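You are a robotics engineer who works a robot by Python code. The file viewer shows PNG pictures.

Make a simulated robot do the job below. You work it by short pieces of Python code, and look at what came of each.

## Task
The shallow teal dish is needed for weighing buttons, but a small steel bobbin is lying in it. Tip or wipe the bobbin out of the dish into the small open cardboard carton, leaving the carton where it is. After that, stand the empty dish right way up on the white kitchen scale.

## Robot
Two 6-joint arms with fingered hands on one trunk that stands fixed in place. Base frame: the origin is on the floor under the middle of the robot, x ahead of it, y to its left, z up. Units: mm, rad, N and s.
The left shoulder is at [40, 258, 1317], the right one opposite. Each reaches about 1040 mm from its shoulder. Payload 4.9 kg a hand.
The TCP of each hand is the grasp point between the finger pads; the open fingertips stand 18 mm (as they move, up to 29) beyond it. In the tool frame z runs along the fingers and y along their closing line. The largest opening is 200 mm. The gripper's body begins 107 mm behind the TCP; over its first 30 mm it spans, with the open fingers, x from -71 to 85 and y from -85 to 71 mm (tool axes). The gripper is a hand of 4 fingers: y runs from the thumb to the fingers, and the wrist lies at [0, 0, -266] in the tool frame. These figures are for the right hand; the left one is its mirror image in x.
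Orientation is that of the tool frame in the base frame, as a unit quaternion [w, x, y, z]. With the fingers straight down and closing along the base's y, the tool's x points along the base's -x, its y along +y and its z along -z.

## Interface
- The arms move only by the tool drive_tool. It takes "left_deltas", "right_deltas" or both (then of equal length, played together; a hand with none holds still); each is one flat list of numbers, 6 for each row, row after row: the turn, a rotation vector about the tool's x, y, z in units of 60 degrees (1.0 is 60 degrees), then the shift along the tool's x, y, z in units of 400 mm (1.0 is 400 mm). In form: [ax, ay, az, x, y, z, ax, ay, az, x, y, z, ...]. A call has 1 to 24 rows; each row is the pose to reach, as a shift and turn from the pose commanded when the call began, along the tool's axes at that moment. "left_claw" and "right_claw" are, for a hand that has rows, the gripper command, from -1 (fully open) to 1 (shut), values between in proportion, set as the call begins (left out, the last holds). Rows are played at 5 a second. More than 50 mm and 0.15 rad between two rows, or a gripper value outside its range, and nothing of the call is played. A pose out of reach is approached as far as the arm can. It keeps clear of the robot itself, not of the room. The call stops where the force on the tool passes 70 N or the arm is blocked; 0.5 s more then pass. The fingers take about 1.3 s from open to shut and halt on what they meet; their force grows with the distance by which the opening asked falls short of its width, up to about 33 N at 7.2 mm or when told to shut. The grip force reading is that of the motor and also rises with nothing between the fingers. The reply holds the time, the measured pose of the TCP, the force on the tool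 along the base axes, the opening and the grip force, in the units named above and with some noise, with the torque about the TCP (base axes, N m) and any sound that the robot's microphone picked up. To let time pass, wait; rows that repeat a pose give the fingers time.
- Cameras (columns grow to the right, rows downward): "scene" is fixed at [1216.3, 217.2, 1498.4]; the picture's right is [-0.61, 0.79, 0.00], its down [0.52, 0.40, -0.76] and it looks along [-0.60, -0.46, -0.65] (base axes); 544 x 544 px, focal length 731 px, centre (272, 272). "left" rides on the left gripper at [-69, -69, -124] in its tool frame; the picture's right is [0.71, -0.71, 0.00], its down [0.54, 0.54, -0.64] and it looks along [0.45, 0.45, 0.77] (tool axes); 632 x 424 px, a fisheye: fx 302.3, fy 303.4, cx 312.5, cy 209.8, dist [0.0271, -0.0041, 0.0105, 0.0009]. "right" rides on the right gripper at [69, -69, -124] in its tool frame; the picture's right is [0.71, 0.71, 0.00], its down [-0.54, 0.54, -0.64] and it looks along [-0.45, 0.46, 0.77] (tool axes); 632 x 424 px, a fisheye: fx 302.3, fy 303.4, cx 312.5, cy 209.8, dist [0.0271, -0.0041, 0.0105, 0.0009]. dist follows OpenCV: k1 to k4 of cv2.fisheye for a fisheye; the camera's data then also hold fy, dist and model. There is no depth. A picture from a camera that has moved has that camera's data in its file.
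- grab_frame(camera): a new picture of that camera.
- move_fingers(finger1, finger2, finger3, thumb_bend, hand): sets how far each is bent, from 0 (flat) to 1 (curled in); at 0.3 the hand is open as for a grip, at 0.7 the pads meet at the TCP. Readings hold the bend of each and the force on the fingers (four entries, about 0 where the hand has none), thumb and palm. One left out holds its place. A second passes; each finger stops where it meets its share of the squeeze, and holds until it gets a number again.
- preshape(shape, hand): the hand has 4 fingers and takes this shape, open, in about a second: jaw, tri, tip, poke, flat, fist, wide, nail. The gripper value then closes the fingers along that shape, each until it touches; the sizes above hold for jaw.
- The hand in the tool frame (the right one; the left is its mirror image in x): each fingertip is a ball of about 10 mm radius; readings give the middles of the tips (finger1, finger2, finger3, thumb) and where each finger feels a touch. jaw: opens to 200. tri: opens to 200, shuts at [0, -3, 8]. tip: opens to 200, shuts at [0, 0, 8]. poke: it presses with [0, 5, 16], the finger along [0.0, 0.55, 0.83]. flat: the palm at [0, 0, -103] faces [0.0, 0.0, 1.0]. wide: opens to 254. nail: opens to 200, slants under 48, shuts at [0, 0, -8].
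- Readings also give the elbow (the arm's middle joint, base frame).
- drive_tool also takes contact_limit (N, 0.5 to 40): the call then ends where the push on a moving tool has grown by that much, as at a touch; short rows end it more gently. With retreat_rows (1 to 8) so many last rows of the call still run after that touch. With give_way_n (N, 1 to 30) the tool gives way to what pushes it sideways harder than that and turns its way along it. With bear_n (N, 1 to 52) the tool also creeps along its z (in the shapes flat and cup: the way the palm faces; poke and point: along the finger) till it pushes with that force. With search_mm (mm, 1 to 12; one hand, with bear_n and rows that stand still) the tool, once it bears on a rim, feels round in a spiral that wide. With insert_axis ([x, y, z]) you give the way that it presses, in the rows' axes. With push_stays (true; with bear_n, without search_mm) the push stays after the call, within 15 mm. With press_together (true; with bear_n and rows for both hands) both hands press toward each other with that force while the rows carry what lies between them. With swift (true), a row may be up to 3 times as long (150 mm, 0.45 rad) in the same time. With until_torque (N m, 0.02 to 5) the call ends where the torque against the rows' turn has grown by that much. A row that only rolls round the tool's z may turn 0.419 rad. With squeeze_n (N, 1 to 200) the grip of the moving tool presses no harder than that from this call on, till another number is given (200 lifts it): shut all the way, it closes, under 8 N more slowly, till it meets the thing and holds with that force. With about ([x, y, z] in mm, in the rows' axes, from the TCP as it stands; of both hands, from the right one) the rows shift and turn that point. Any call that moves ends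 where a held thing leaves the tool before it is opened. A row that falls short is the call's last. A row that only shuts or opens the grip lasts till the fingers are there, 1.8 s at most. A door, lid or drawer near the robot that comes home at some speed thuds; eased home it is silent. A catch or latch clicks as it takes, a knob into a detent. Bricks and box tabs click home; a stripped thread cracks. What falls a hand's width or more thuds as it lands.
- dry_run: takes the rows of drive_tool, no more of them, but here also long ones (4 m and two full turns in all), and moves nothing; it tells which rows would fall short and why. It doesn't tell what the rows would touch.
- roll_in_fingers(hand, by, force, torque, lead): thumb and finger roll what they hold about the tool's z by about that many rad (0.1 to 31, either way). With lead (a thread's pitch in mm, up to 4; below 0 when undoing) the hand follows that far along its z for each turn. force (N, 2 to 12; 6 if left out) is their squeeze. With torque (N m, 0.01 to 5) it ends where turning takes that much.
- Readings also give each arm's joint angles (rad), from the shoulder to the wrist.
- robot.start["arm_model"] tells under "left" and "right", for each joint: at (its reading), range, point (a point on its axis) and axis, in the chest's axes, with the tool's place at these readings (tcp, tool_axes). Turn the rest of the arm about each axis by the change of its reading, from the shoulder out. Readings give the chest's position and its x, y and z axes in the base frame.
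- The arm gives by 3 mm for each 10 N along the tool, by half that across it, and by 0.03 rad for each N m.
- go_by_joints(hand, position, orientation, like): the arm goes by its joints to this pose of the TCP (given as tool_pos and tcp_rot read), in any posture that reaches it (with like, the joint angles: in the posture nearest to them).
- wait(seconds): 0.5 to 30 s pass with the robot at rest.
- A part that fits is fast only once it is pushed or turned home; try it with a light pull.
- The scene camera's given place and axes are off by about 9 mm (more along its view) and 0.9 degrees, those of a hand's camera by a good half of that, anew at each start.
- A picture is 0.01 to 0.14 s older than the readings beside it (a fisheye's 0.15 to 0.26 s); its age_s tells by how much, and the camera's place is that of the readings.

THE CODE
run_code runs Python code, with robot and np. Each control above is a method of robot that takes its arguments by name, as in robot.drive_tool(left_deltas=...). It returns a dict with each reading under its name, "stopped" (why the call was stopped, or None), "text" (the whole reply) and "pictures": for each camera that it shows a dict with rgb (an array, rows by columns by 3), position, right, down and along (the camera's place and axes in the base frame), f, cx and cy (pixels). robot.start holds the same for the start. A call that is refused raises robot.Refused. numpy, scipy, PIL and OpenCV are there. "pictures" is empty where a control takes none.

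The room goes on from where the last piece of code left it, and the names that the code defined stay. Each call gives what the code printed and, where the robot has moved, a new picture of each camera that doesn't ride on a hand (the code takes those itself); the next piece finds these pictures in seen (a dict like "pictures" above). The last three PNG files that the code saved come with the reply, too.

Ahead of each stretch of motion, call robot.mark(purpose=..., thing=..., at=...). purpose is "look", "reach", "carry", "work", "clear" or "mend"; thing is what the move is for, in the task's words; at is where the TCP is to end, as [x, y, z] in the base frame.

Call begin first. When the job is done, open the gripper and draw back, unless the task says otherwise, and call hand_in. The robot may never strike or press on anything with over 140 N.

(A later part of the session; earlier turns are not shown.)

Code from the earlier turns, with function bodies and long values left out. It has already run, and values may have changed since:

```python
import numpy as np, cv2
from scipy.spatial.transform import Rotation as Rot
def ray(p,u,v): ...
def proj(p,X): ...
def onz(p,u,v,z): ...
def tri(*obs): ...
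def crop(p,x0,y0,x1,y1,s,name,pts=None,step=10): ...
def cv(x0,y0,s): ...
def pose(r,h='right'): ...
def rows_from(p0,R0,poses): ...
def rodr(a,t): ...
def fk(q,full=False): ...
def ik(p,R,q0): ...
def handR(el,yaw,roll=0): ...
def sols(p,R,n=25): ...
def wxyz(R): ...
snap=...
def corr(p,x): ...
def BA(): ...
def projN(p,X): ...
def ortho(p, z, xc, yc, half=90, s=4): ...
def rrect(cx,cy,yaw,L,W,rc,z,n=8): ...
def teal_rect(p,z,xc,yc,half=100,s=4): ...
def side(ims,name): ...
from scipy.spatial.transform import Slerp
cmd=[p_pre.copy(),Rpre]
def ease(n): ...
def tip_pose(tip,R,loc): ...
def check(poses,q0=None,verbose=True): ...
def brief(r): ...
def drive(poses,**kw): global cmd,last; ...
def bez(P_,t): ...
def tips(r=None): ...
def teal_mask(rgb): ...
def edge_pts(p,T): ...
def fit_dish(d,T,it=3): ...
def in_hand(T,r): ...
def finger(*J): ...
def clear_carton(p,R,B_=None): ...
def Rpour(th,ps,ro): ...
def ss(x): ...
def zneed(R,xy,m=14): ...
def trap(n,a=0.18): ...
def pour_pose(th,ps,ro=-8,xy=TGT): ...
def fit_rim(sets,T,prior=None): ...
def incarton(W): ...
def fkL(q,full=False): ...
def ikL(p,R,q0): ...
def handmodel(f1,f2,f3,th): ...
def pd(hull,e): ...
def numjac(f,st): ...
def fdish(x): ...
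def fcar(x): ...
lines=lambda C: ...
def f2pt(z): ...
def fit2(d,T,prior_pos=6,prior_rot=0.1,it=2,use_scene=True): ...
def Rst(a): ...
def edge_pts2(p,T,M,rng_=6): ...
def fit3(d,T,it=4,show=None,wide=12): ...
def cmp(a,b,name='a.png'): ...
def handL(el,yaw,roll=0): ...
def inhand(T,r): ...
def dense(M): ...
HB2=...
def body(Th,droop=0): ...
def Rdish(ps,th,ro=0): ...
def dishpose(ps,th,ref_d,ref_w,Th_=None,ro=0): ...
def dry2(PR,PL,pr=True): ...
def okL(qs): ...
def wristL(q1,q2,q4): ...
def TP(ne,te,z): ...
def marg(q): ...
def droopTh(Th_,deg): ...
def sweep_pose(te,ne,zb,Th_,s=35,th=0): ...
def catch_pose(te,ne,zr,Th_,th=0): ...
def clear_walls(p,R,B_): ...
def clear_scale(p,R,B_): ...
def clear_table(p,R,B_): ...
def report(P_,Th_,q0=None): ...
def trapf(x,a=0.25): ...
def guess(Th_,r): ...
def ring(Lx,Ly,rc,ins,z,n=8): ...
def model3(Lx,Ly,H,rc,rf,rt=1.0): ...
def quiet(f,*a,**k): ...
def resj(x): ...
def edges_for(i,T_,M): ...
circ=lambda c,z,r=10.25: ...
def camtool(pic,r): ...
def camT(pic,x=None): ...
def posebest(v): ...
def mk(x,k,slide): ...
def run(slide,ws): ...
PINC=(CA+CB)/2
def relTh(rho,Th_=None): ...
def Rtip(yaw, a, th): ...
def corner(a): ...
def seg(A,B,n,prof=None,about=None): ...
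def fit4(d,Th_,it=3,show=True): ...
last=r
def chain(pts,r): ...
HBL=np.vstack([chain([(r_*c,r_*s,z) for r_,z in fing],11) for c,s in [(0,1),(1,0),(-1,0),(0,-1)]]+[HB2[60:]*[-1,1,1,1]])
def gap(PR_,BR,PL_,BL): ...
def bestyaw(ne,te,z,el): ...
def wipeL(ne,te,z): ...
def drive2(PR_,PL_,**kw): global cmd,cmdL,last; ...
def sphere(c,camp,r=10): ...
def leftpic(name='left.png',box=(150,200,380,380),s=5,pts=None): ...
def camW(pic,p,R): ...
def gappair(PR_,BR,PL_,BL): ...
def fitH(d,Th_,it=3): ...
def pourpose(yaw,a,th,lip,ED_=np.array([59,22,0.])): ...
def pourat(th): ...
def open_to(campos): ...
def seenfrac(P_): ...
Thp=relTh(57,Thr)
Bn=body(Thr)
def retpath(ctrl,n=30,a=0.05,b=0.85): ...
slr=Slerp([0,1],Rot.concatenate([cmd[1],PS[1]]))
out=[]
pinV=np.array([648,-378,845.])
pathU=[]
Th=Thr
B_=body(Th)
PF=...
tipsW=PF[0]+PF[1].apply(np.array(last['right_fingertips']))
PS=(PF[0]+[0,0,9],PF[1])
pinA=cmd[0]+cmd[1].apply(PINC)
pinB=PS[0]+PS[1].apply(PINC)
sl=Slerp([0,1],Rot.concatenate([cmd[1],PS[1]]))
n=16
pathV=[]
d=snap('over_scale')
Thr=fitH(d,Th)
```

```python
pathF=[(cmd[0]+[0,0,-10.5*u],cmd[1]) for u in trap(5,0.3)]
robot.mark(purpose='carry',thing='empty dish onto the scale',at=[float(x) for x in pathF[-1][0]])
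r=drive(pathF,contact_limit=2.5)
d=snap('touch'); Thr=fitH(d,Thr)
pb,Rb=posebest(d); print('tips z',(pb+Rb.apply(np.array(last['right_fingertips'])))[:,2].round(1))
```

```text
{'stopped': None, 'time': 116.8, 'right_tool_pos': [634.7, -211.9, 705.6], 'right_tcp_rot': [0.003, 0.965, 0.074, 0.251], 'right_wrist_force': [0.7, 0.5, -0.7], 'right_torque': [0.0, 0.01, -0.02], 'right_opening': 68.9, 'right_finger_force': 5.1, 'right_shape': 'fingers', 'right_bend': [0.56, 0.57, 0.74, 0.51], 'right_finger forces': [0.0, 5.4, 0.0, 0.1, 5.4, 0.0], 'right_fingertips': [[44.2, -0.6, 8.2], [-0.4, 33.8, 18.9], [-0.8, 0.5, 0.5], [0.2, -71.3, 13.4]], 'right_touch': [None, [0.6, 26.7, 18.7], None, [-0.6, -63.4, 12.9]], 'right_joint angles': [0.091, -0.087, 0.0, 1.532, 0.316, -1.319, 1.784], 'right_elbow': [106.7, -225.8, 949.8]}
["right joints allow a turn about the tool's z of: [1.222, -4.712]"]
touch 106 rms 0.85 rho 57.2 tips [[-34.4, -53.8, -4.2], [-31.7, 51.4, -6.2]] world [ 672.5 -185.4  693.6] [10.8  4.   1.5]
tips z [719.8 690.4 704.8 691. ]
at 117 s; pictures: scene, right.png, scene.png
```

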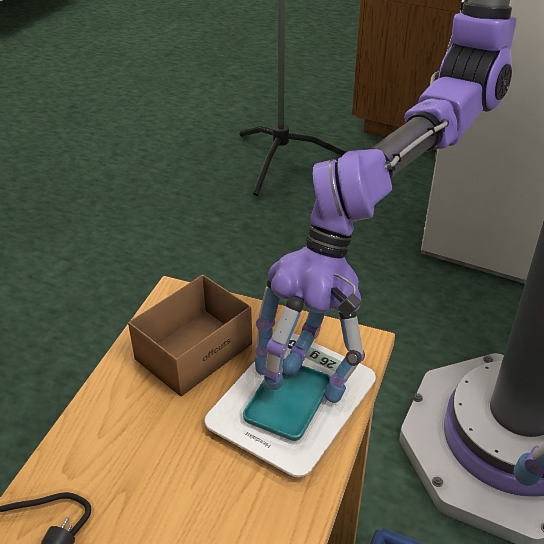

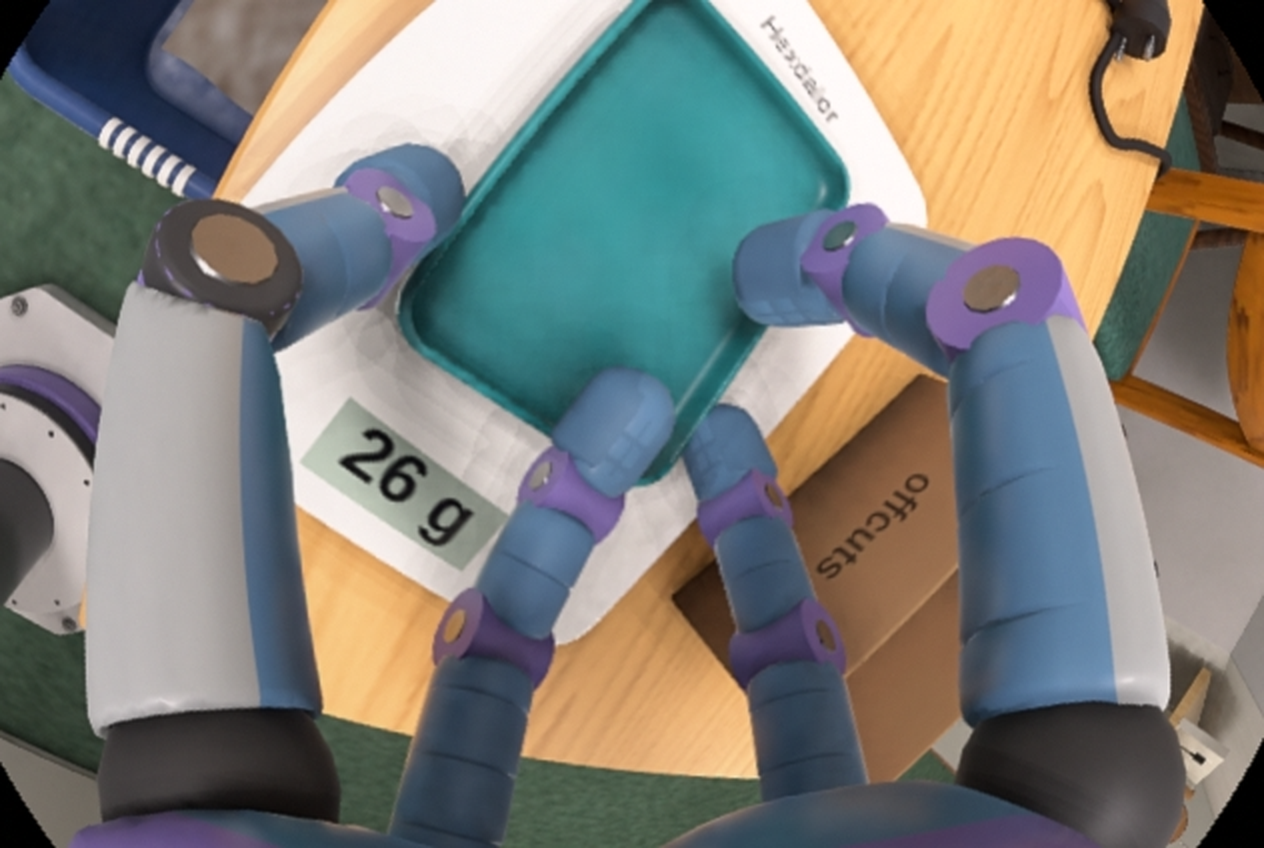

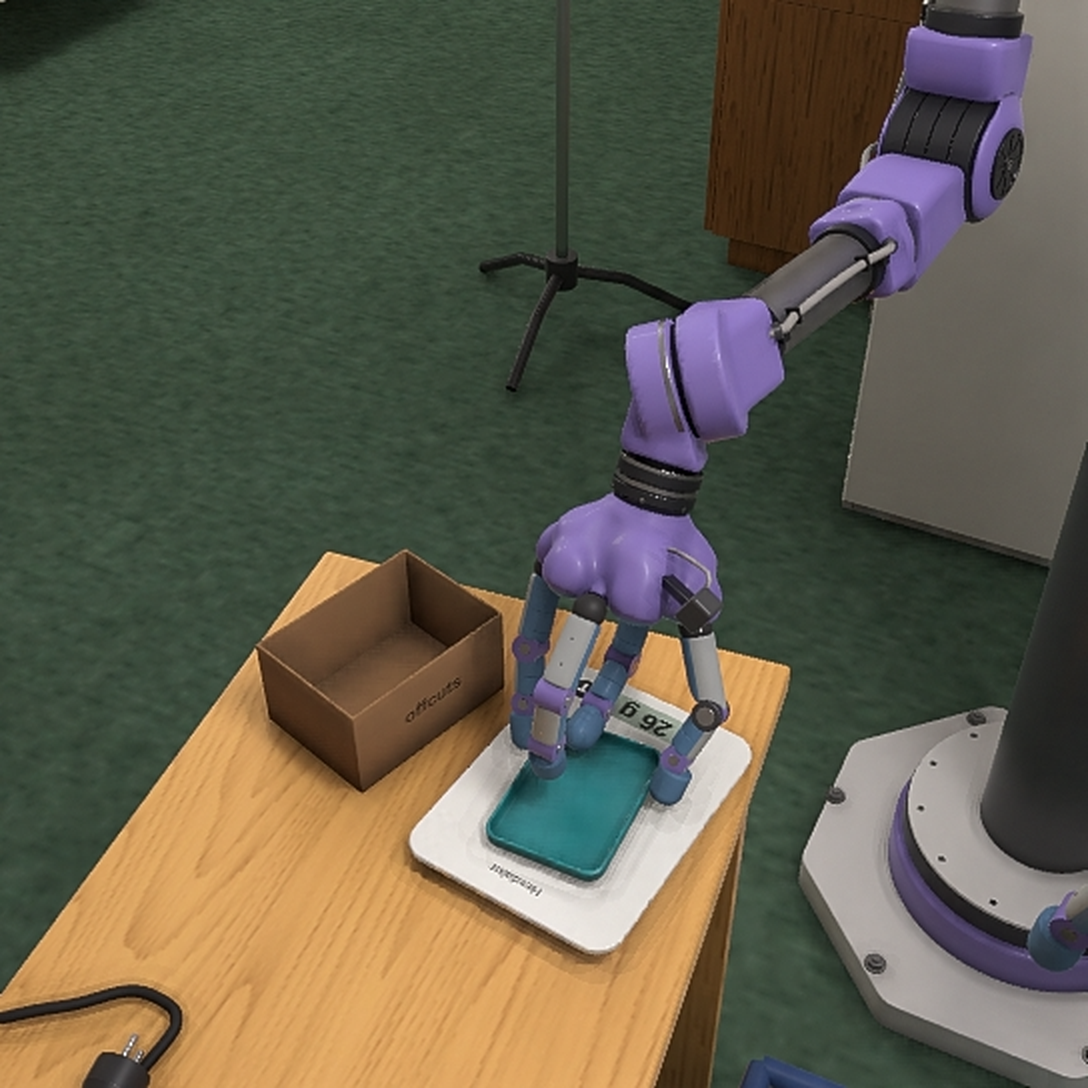

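```python
PE=(cmd[0]+np.array([-75,-55,175.]),cmd[1])
robot.mark(purpose='clear',thing='dish',at=[float(x) for x in PE[0]])
r=robot.move_fingers(hand='right',finger2=0.47,thumb_bend=0.39); last=r; brief(r)
d=snap('released')
```

```text
{'stopped': None, 'time': 118.0, 'right_tool_pos': [634.5, -211.8, 705.8], 'right_tcp_rot': [0.004, 0.965, 0.073, 0.251], 'right_wrist_force': [0.4, 0.8, -0.3], 'right_mean force': [-0.24, 0.1, -0.31], 'right_torque': [0.02, 0.04, 0.01], 'right_opening': 84.4, 'right_finger_force': 0.2, 'right_shape': 'fingers', 'right_bend': [0.56, 0.53, 0.74, 0.4], 'right_finger forces': [0.0, 0.0, 0.1, 0.1, 0.1, 0.1], 'right_fingertips': [[44.2, -0.6, 8.2], [0.3, 44.5, 18.9], [-0.8, 0.5, 0.5], [0.4, -88.5, 8.1]], 'right_joint angles': [0.091, -0.087, 0.0, 1.534, 0.318, -1.319, 1.784], 'right_elbow': [105.6, -224.8, 948.4]}
[]
at 118 s; pictures: scene, right.png, scene.png
```

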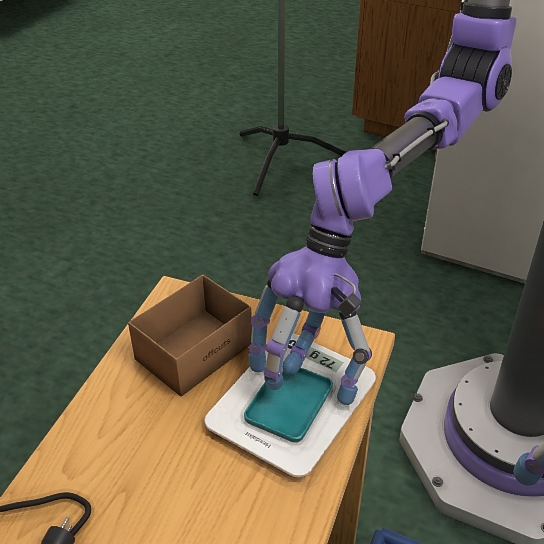

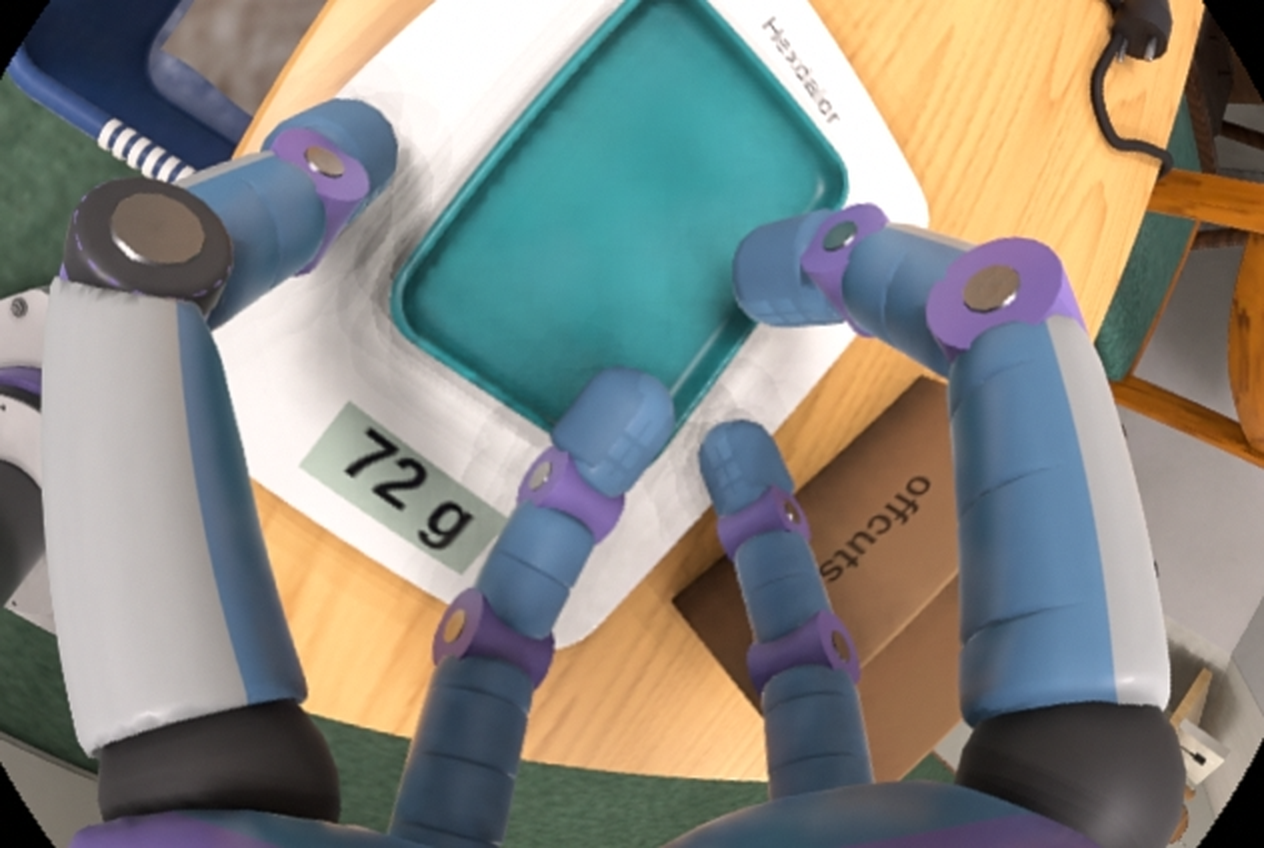

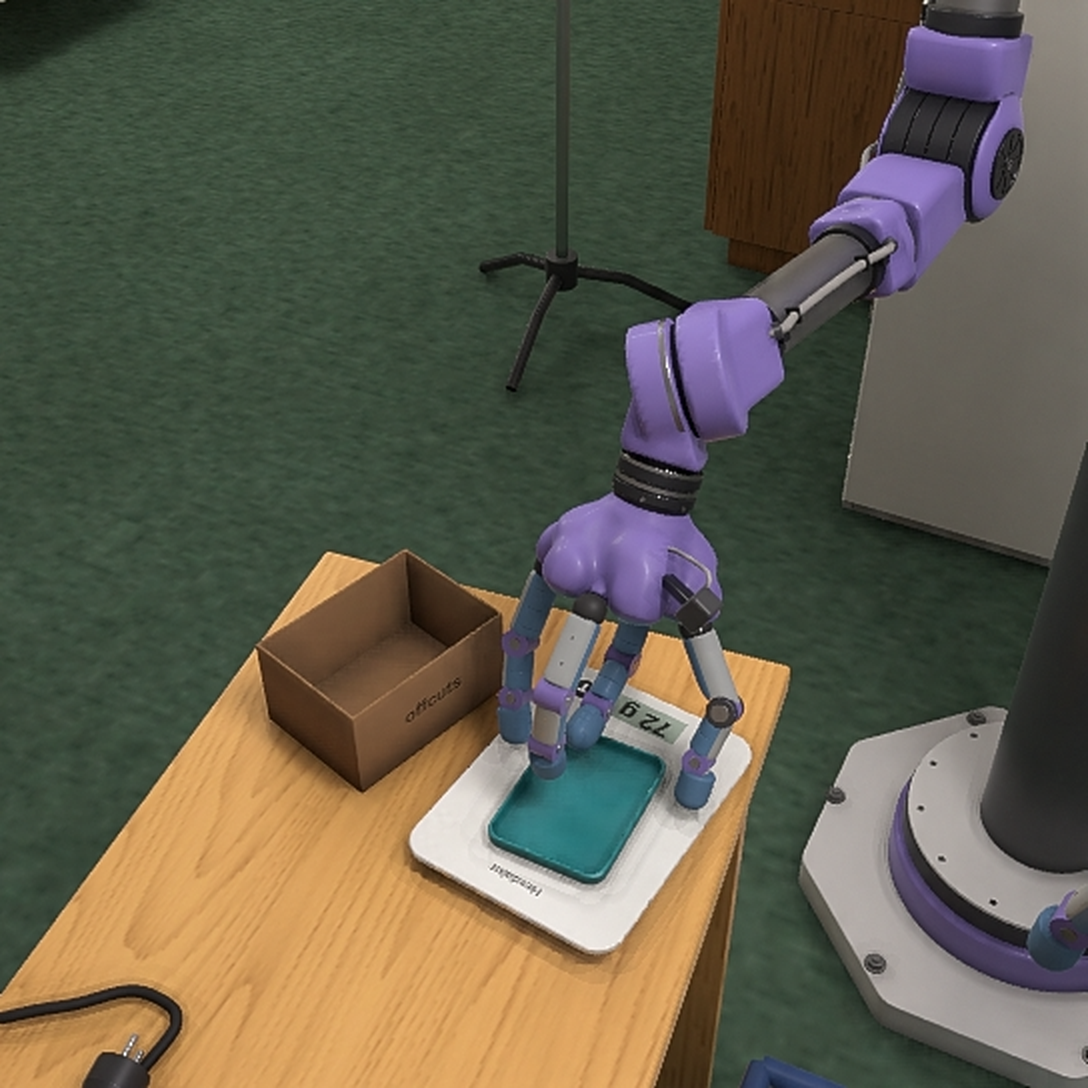

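```python
p0=cmd[0].copy(); R0=cmd[1]; pE=np.array([560,-300,910.])
ret=[(bez([p0,p0+[0,0,110],p0+[-20,-15,185],pE],u),R0) for u in trap(14,0.25)]
k=next(i for i,P_ in enumerate(ret) if P_[0][2]>795)+1
HBR=HBL*[-1,1,1,1]
print(k,[round(clear_walls(*P_,HB2)) for P_ in ret[:k]],[round(clear_walls(*P_,HBR)) for P_ in ret[k-1:]],[round(clear_scale(*P_,HBR)) for P_ in ret[k-1:]])
assert 'every row' in dry2(ret,None)['text']
robot.mark(purpose='clear',thing='dish',at=[float(x) for x in pE])
r=drive(ret[:k])
if not r['stopped']: r=drive(ret[k:],right_claw=-1.0)
d=snap('final')
crop(d['scene'],110,260,400,490,4,'b.png',step=40)
```

```text
5 [35, 39, 45, 55, 65] [45, 69, 91, 105, 116, 128, 140, 150, 156, 157] [48, 72, 94, 114, 133, 150, 164, 175, 182, 184]
every row is in reach
{'stopped': None, 'time': 119.5, 'right_tool_pos': [629.1, -219.0, 798.1], 'right_tcp_rot': [0.003, 0.965, 0.074, 0.252], 'right_wrist_force': [1.6, -0.7, 0.5], 'right_torque': [-0.01, 0.0, 0.0], 'right_opening': 84.2, 'right_finger_force': 0.0, 'right_shape': 'fingers', 'right_bend': [0.56, 0.48, 0.74, 0.4], 'right_finger forces': [0.0, 0.0, 0.0, 0.0, 0.0, 0.0], 'right_fingertips': [[44.2, -0.6, 8.2], [0.3, 61.3, 16.2], [-0.8, 0.5, 0.5], [-0.1, -87.9, 8.7]], 'right_joint angles': [0.094, -0.093, 0.0, 1.761, 0.426, -1.609, 1.88], 'right_elbow': [108.0, -223.7, 947.7]}
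["right joints allow a turn about the tool's z of: [1.047, -4.887]"]
{'stopped': None, 'time': 121.8, 'right_tool_pos': [560.9, -300.4, 910.4], 'right_tcp_rot': [0.002, 0.965, 0.074, 0.251], 'right_wrist_force': [-0.5, 1.0, 0.7], 'right_torque': [0.0, 0.01, -0.01], 'right_opening': 0.0, 'right_finger_force': 0.2, 'right_shape': 'flat', 'right_bend': [0.57, 0.56, 0.57, 0.76], 'right_finger forces': [0.0, 0.0, 0.0, 0.1, 0.1, 0.0], 'right_fingertips': [[31.9, 5.0, 18.7], [-0.9, 36.5, 20.0], [-31.9, 2.7, 19.4], [-0.3, 25.8, -9.7]], 'right_joint angles': [0.024, 0.272, 0.0, 2.126, 0.929, -1.986, 2.224], 'right_elbow': [80.6, -359.1, 955.6]}
["right joints allow a turn about the tool's z of: [0.698, -5.236]"]
at 122 s; pictures: scene, right.png, scene.png, b.png
```

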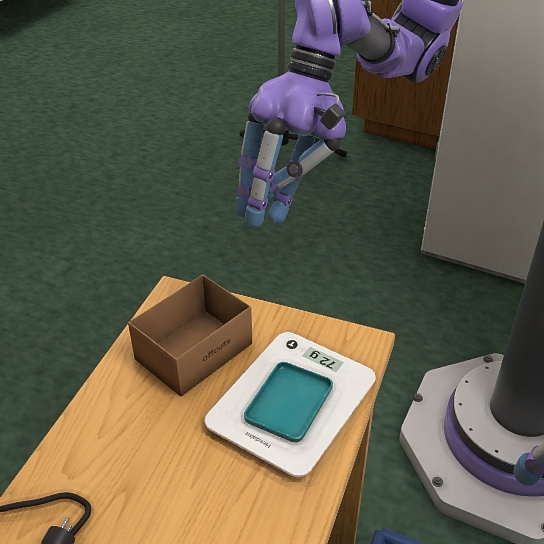

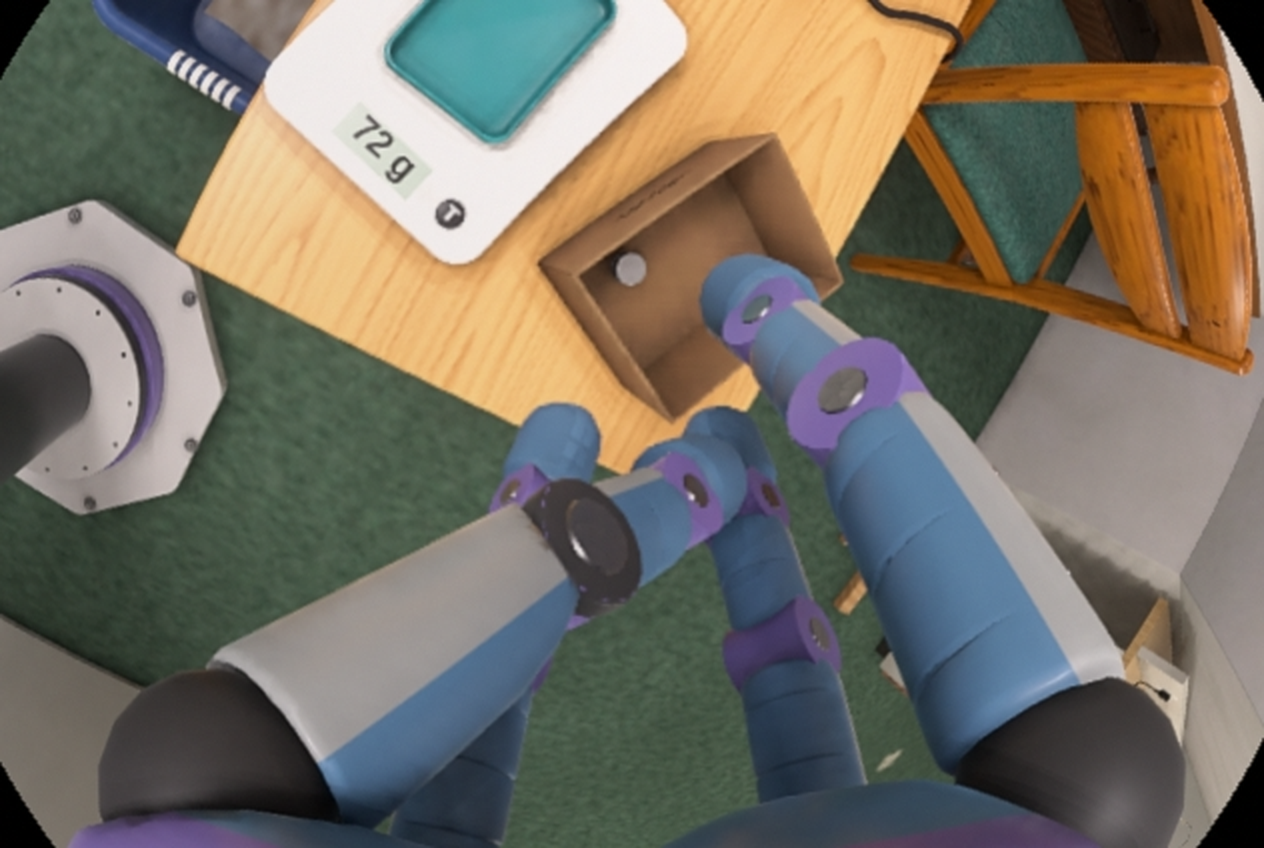

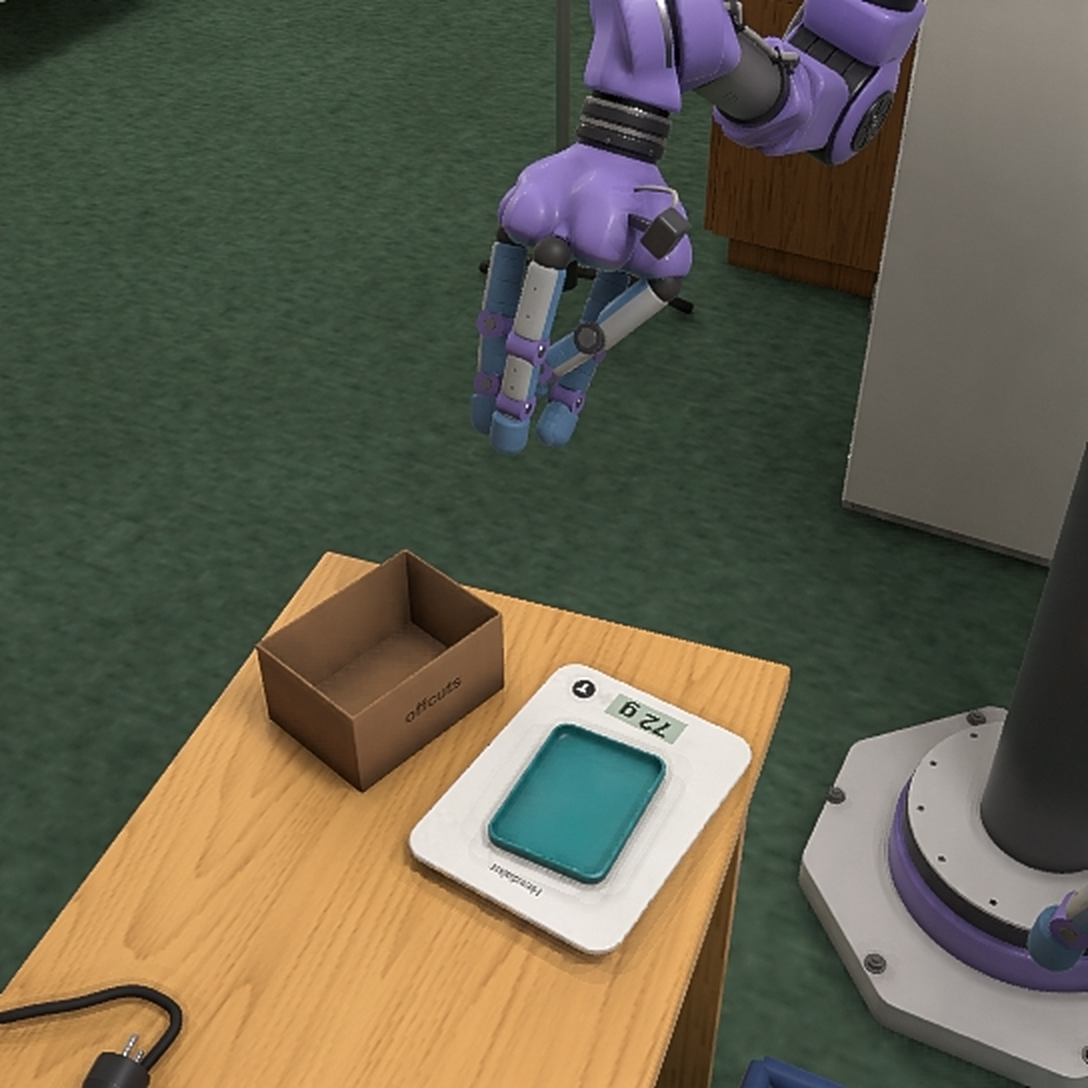

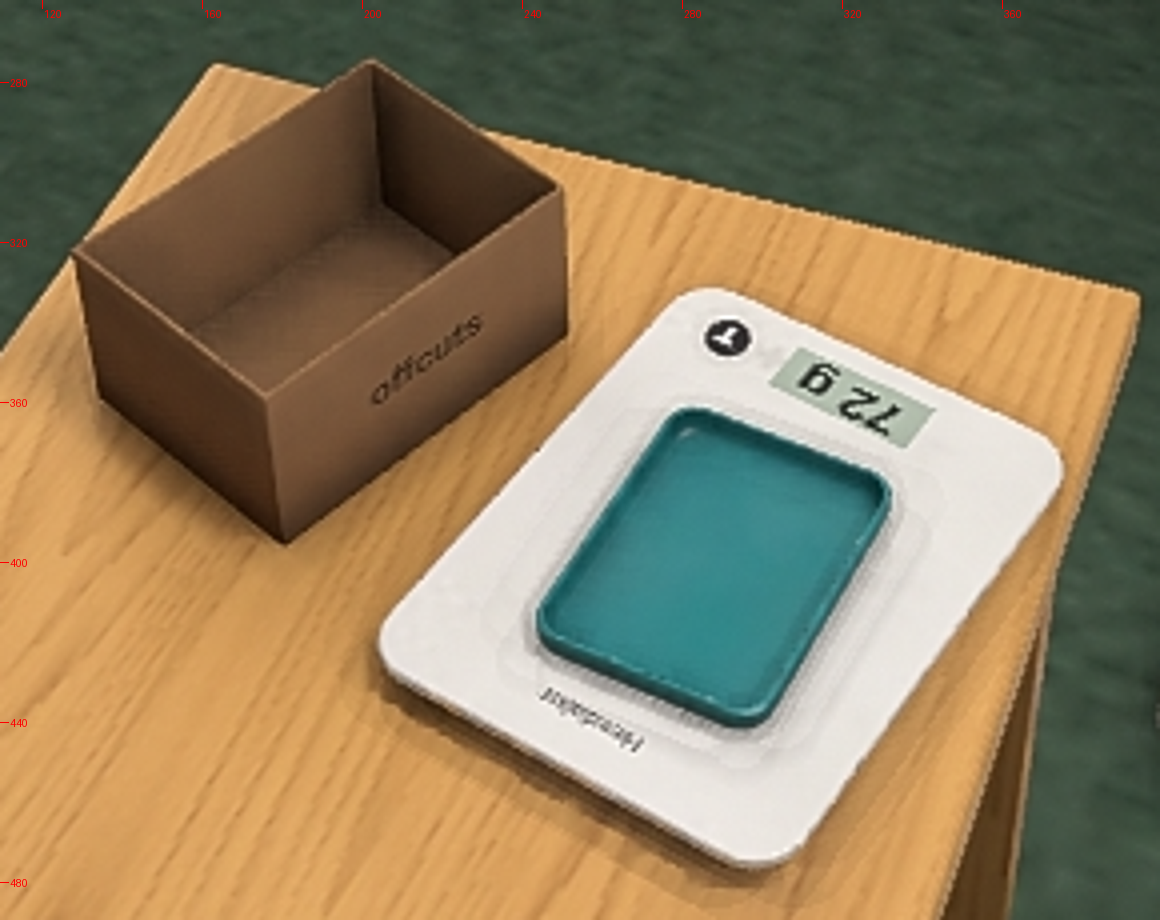

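```python
robot.mark(purpose='clear',thing='dish',at=[float(x) for x in cmd[0]])
r=robot.preshape(shape='jaw',hand='right'); last=r; brief(r)
d=snap('end')
```

```text
{'stopped': None, 'time': 122.7, 'right_tool_pos': [560.9, -300.3, 910.4], 'right_tcp_rot': [0.002, 0.965, 0.074, 0.251], 'right_wrist_force': [-0.8, 0.7, 0.8], 'right_torque': [-0.01, 0.01, 0.01], 'right_opening': 200.0, 'right_finger_force': 0.1, 'right_shape': 'jaw', 'right_bend': [0.31, 0.32, 0.32, 0.3], 'right_finger forces': [0.0, 0.0, 0.0, 0.0, 0.0, 0.0], 'right_fingertips': [[106.8, 0.5, 10.3], [0.1, 103.8, 10.4], [-102.8, 0.1, 11.2], [-0.6, -107.5, 10.0]], 'right_joint angles': [0.024, 0.271, 0.0, 2.128, 0.929, -1.988, 2.225], 'right_elbow': [80.6, -359.1, 955.6]}
[]
at 123 s; pictures: scene, right.png, scene.png
```

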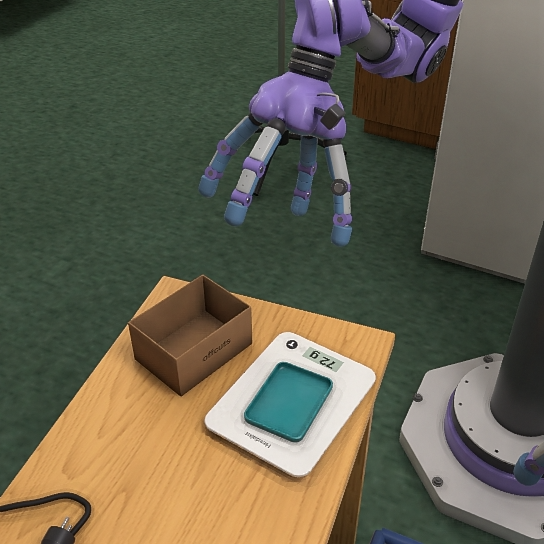

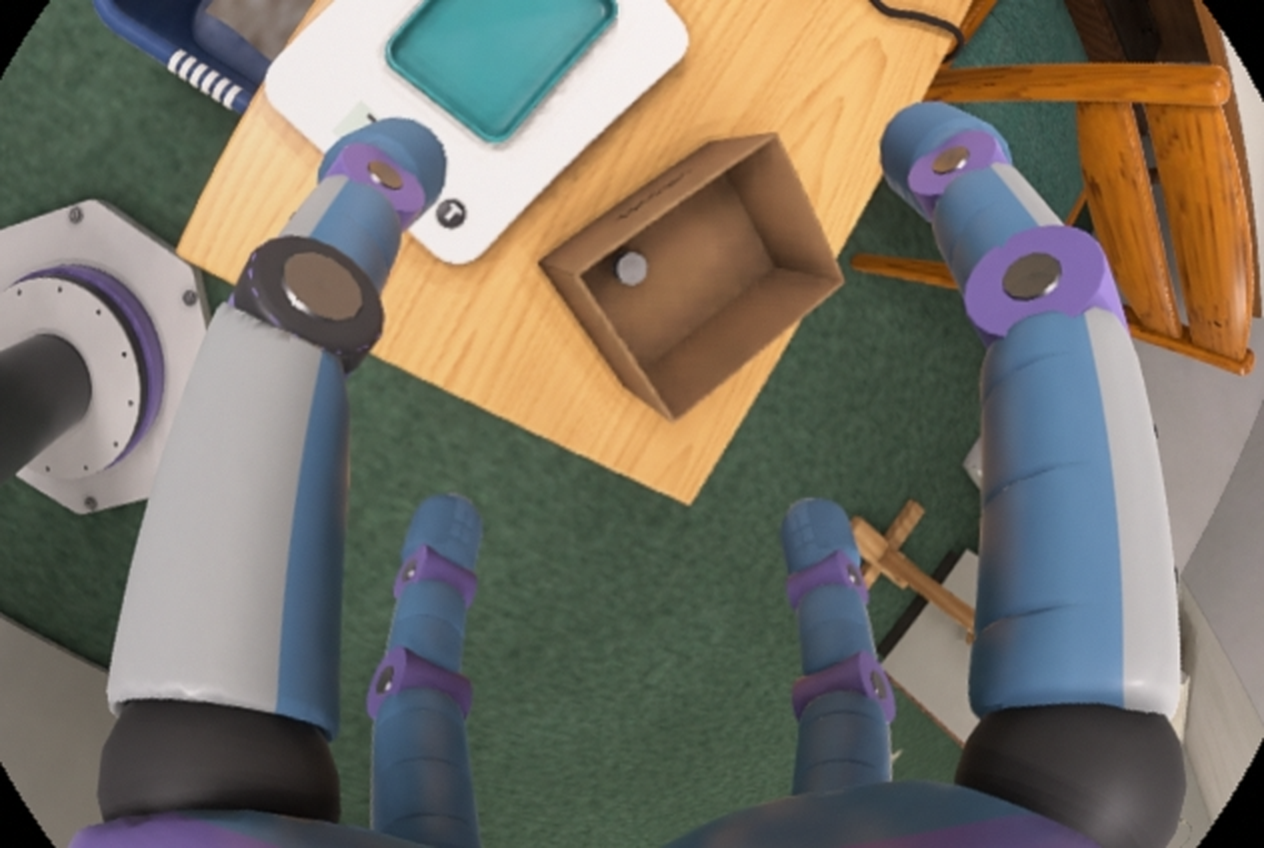

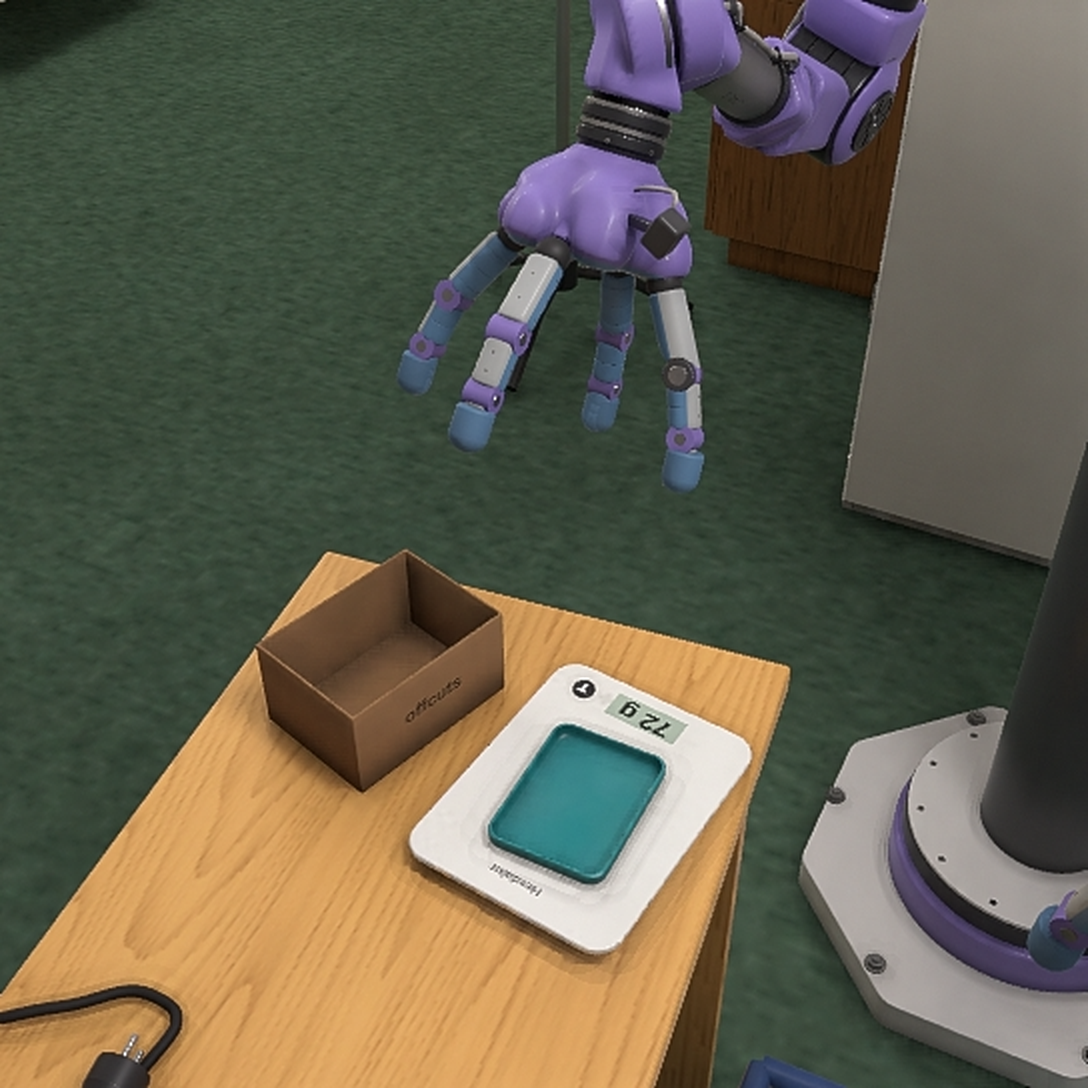

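Request:
hand_in()

```text
Handed in.
```

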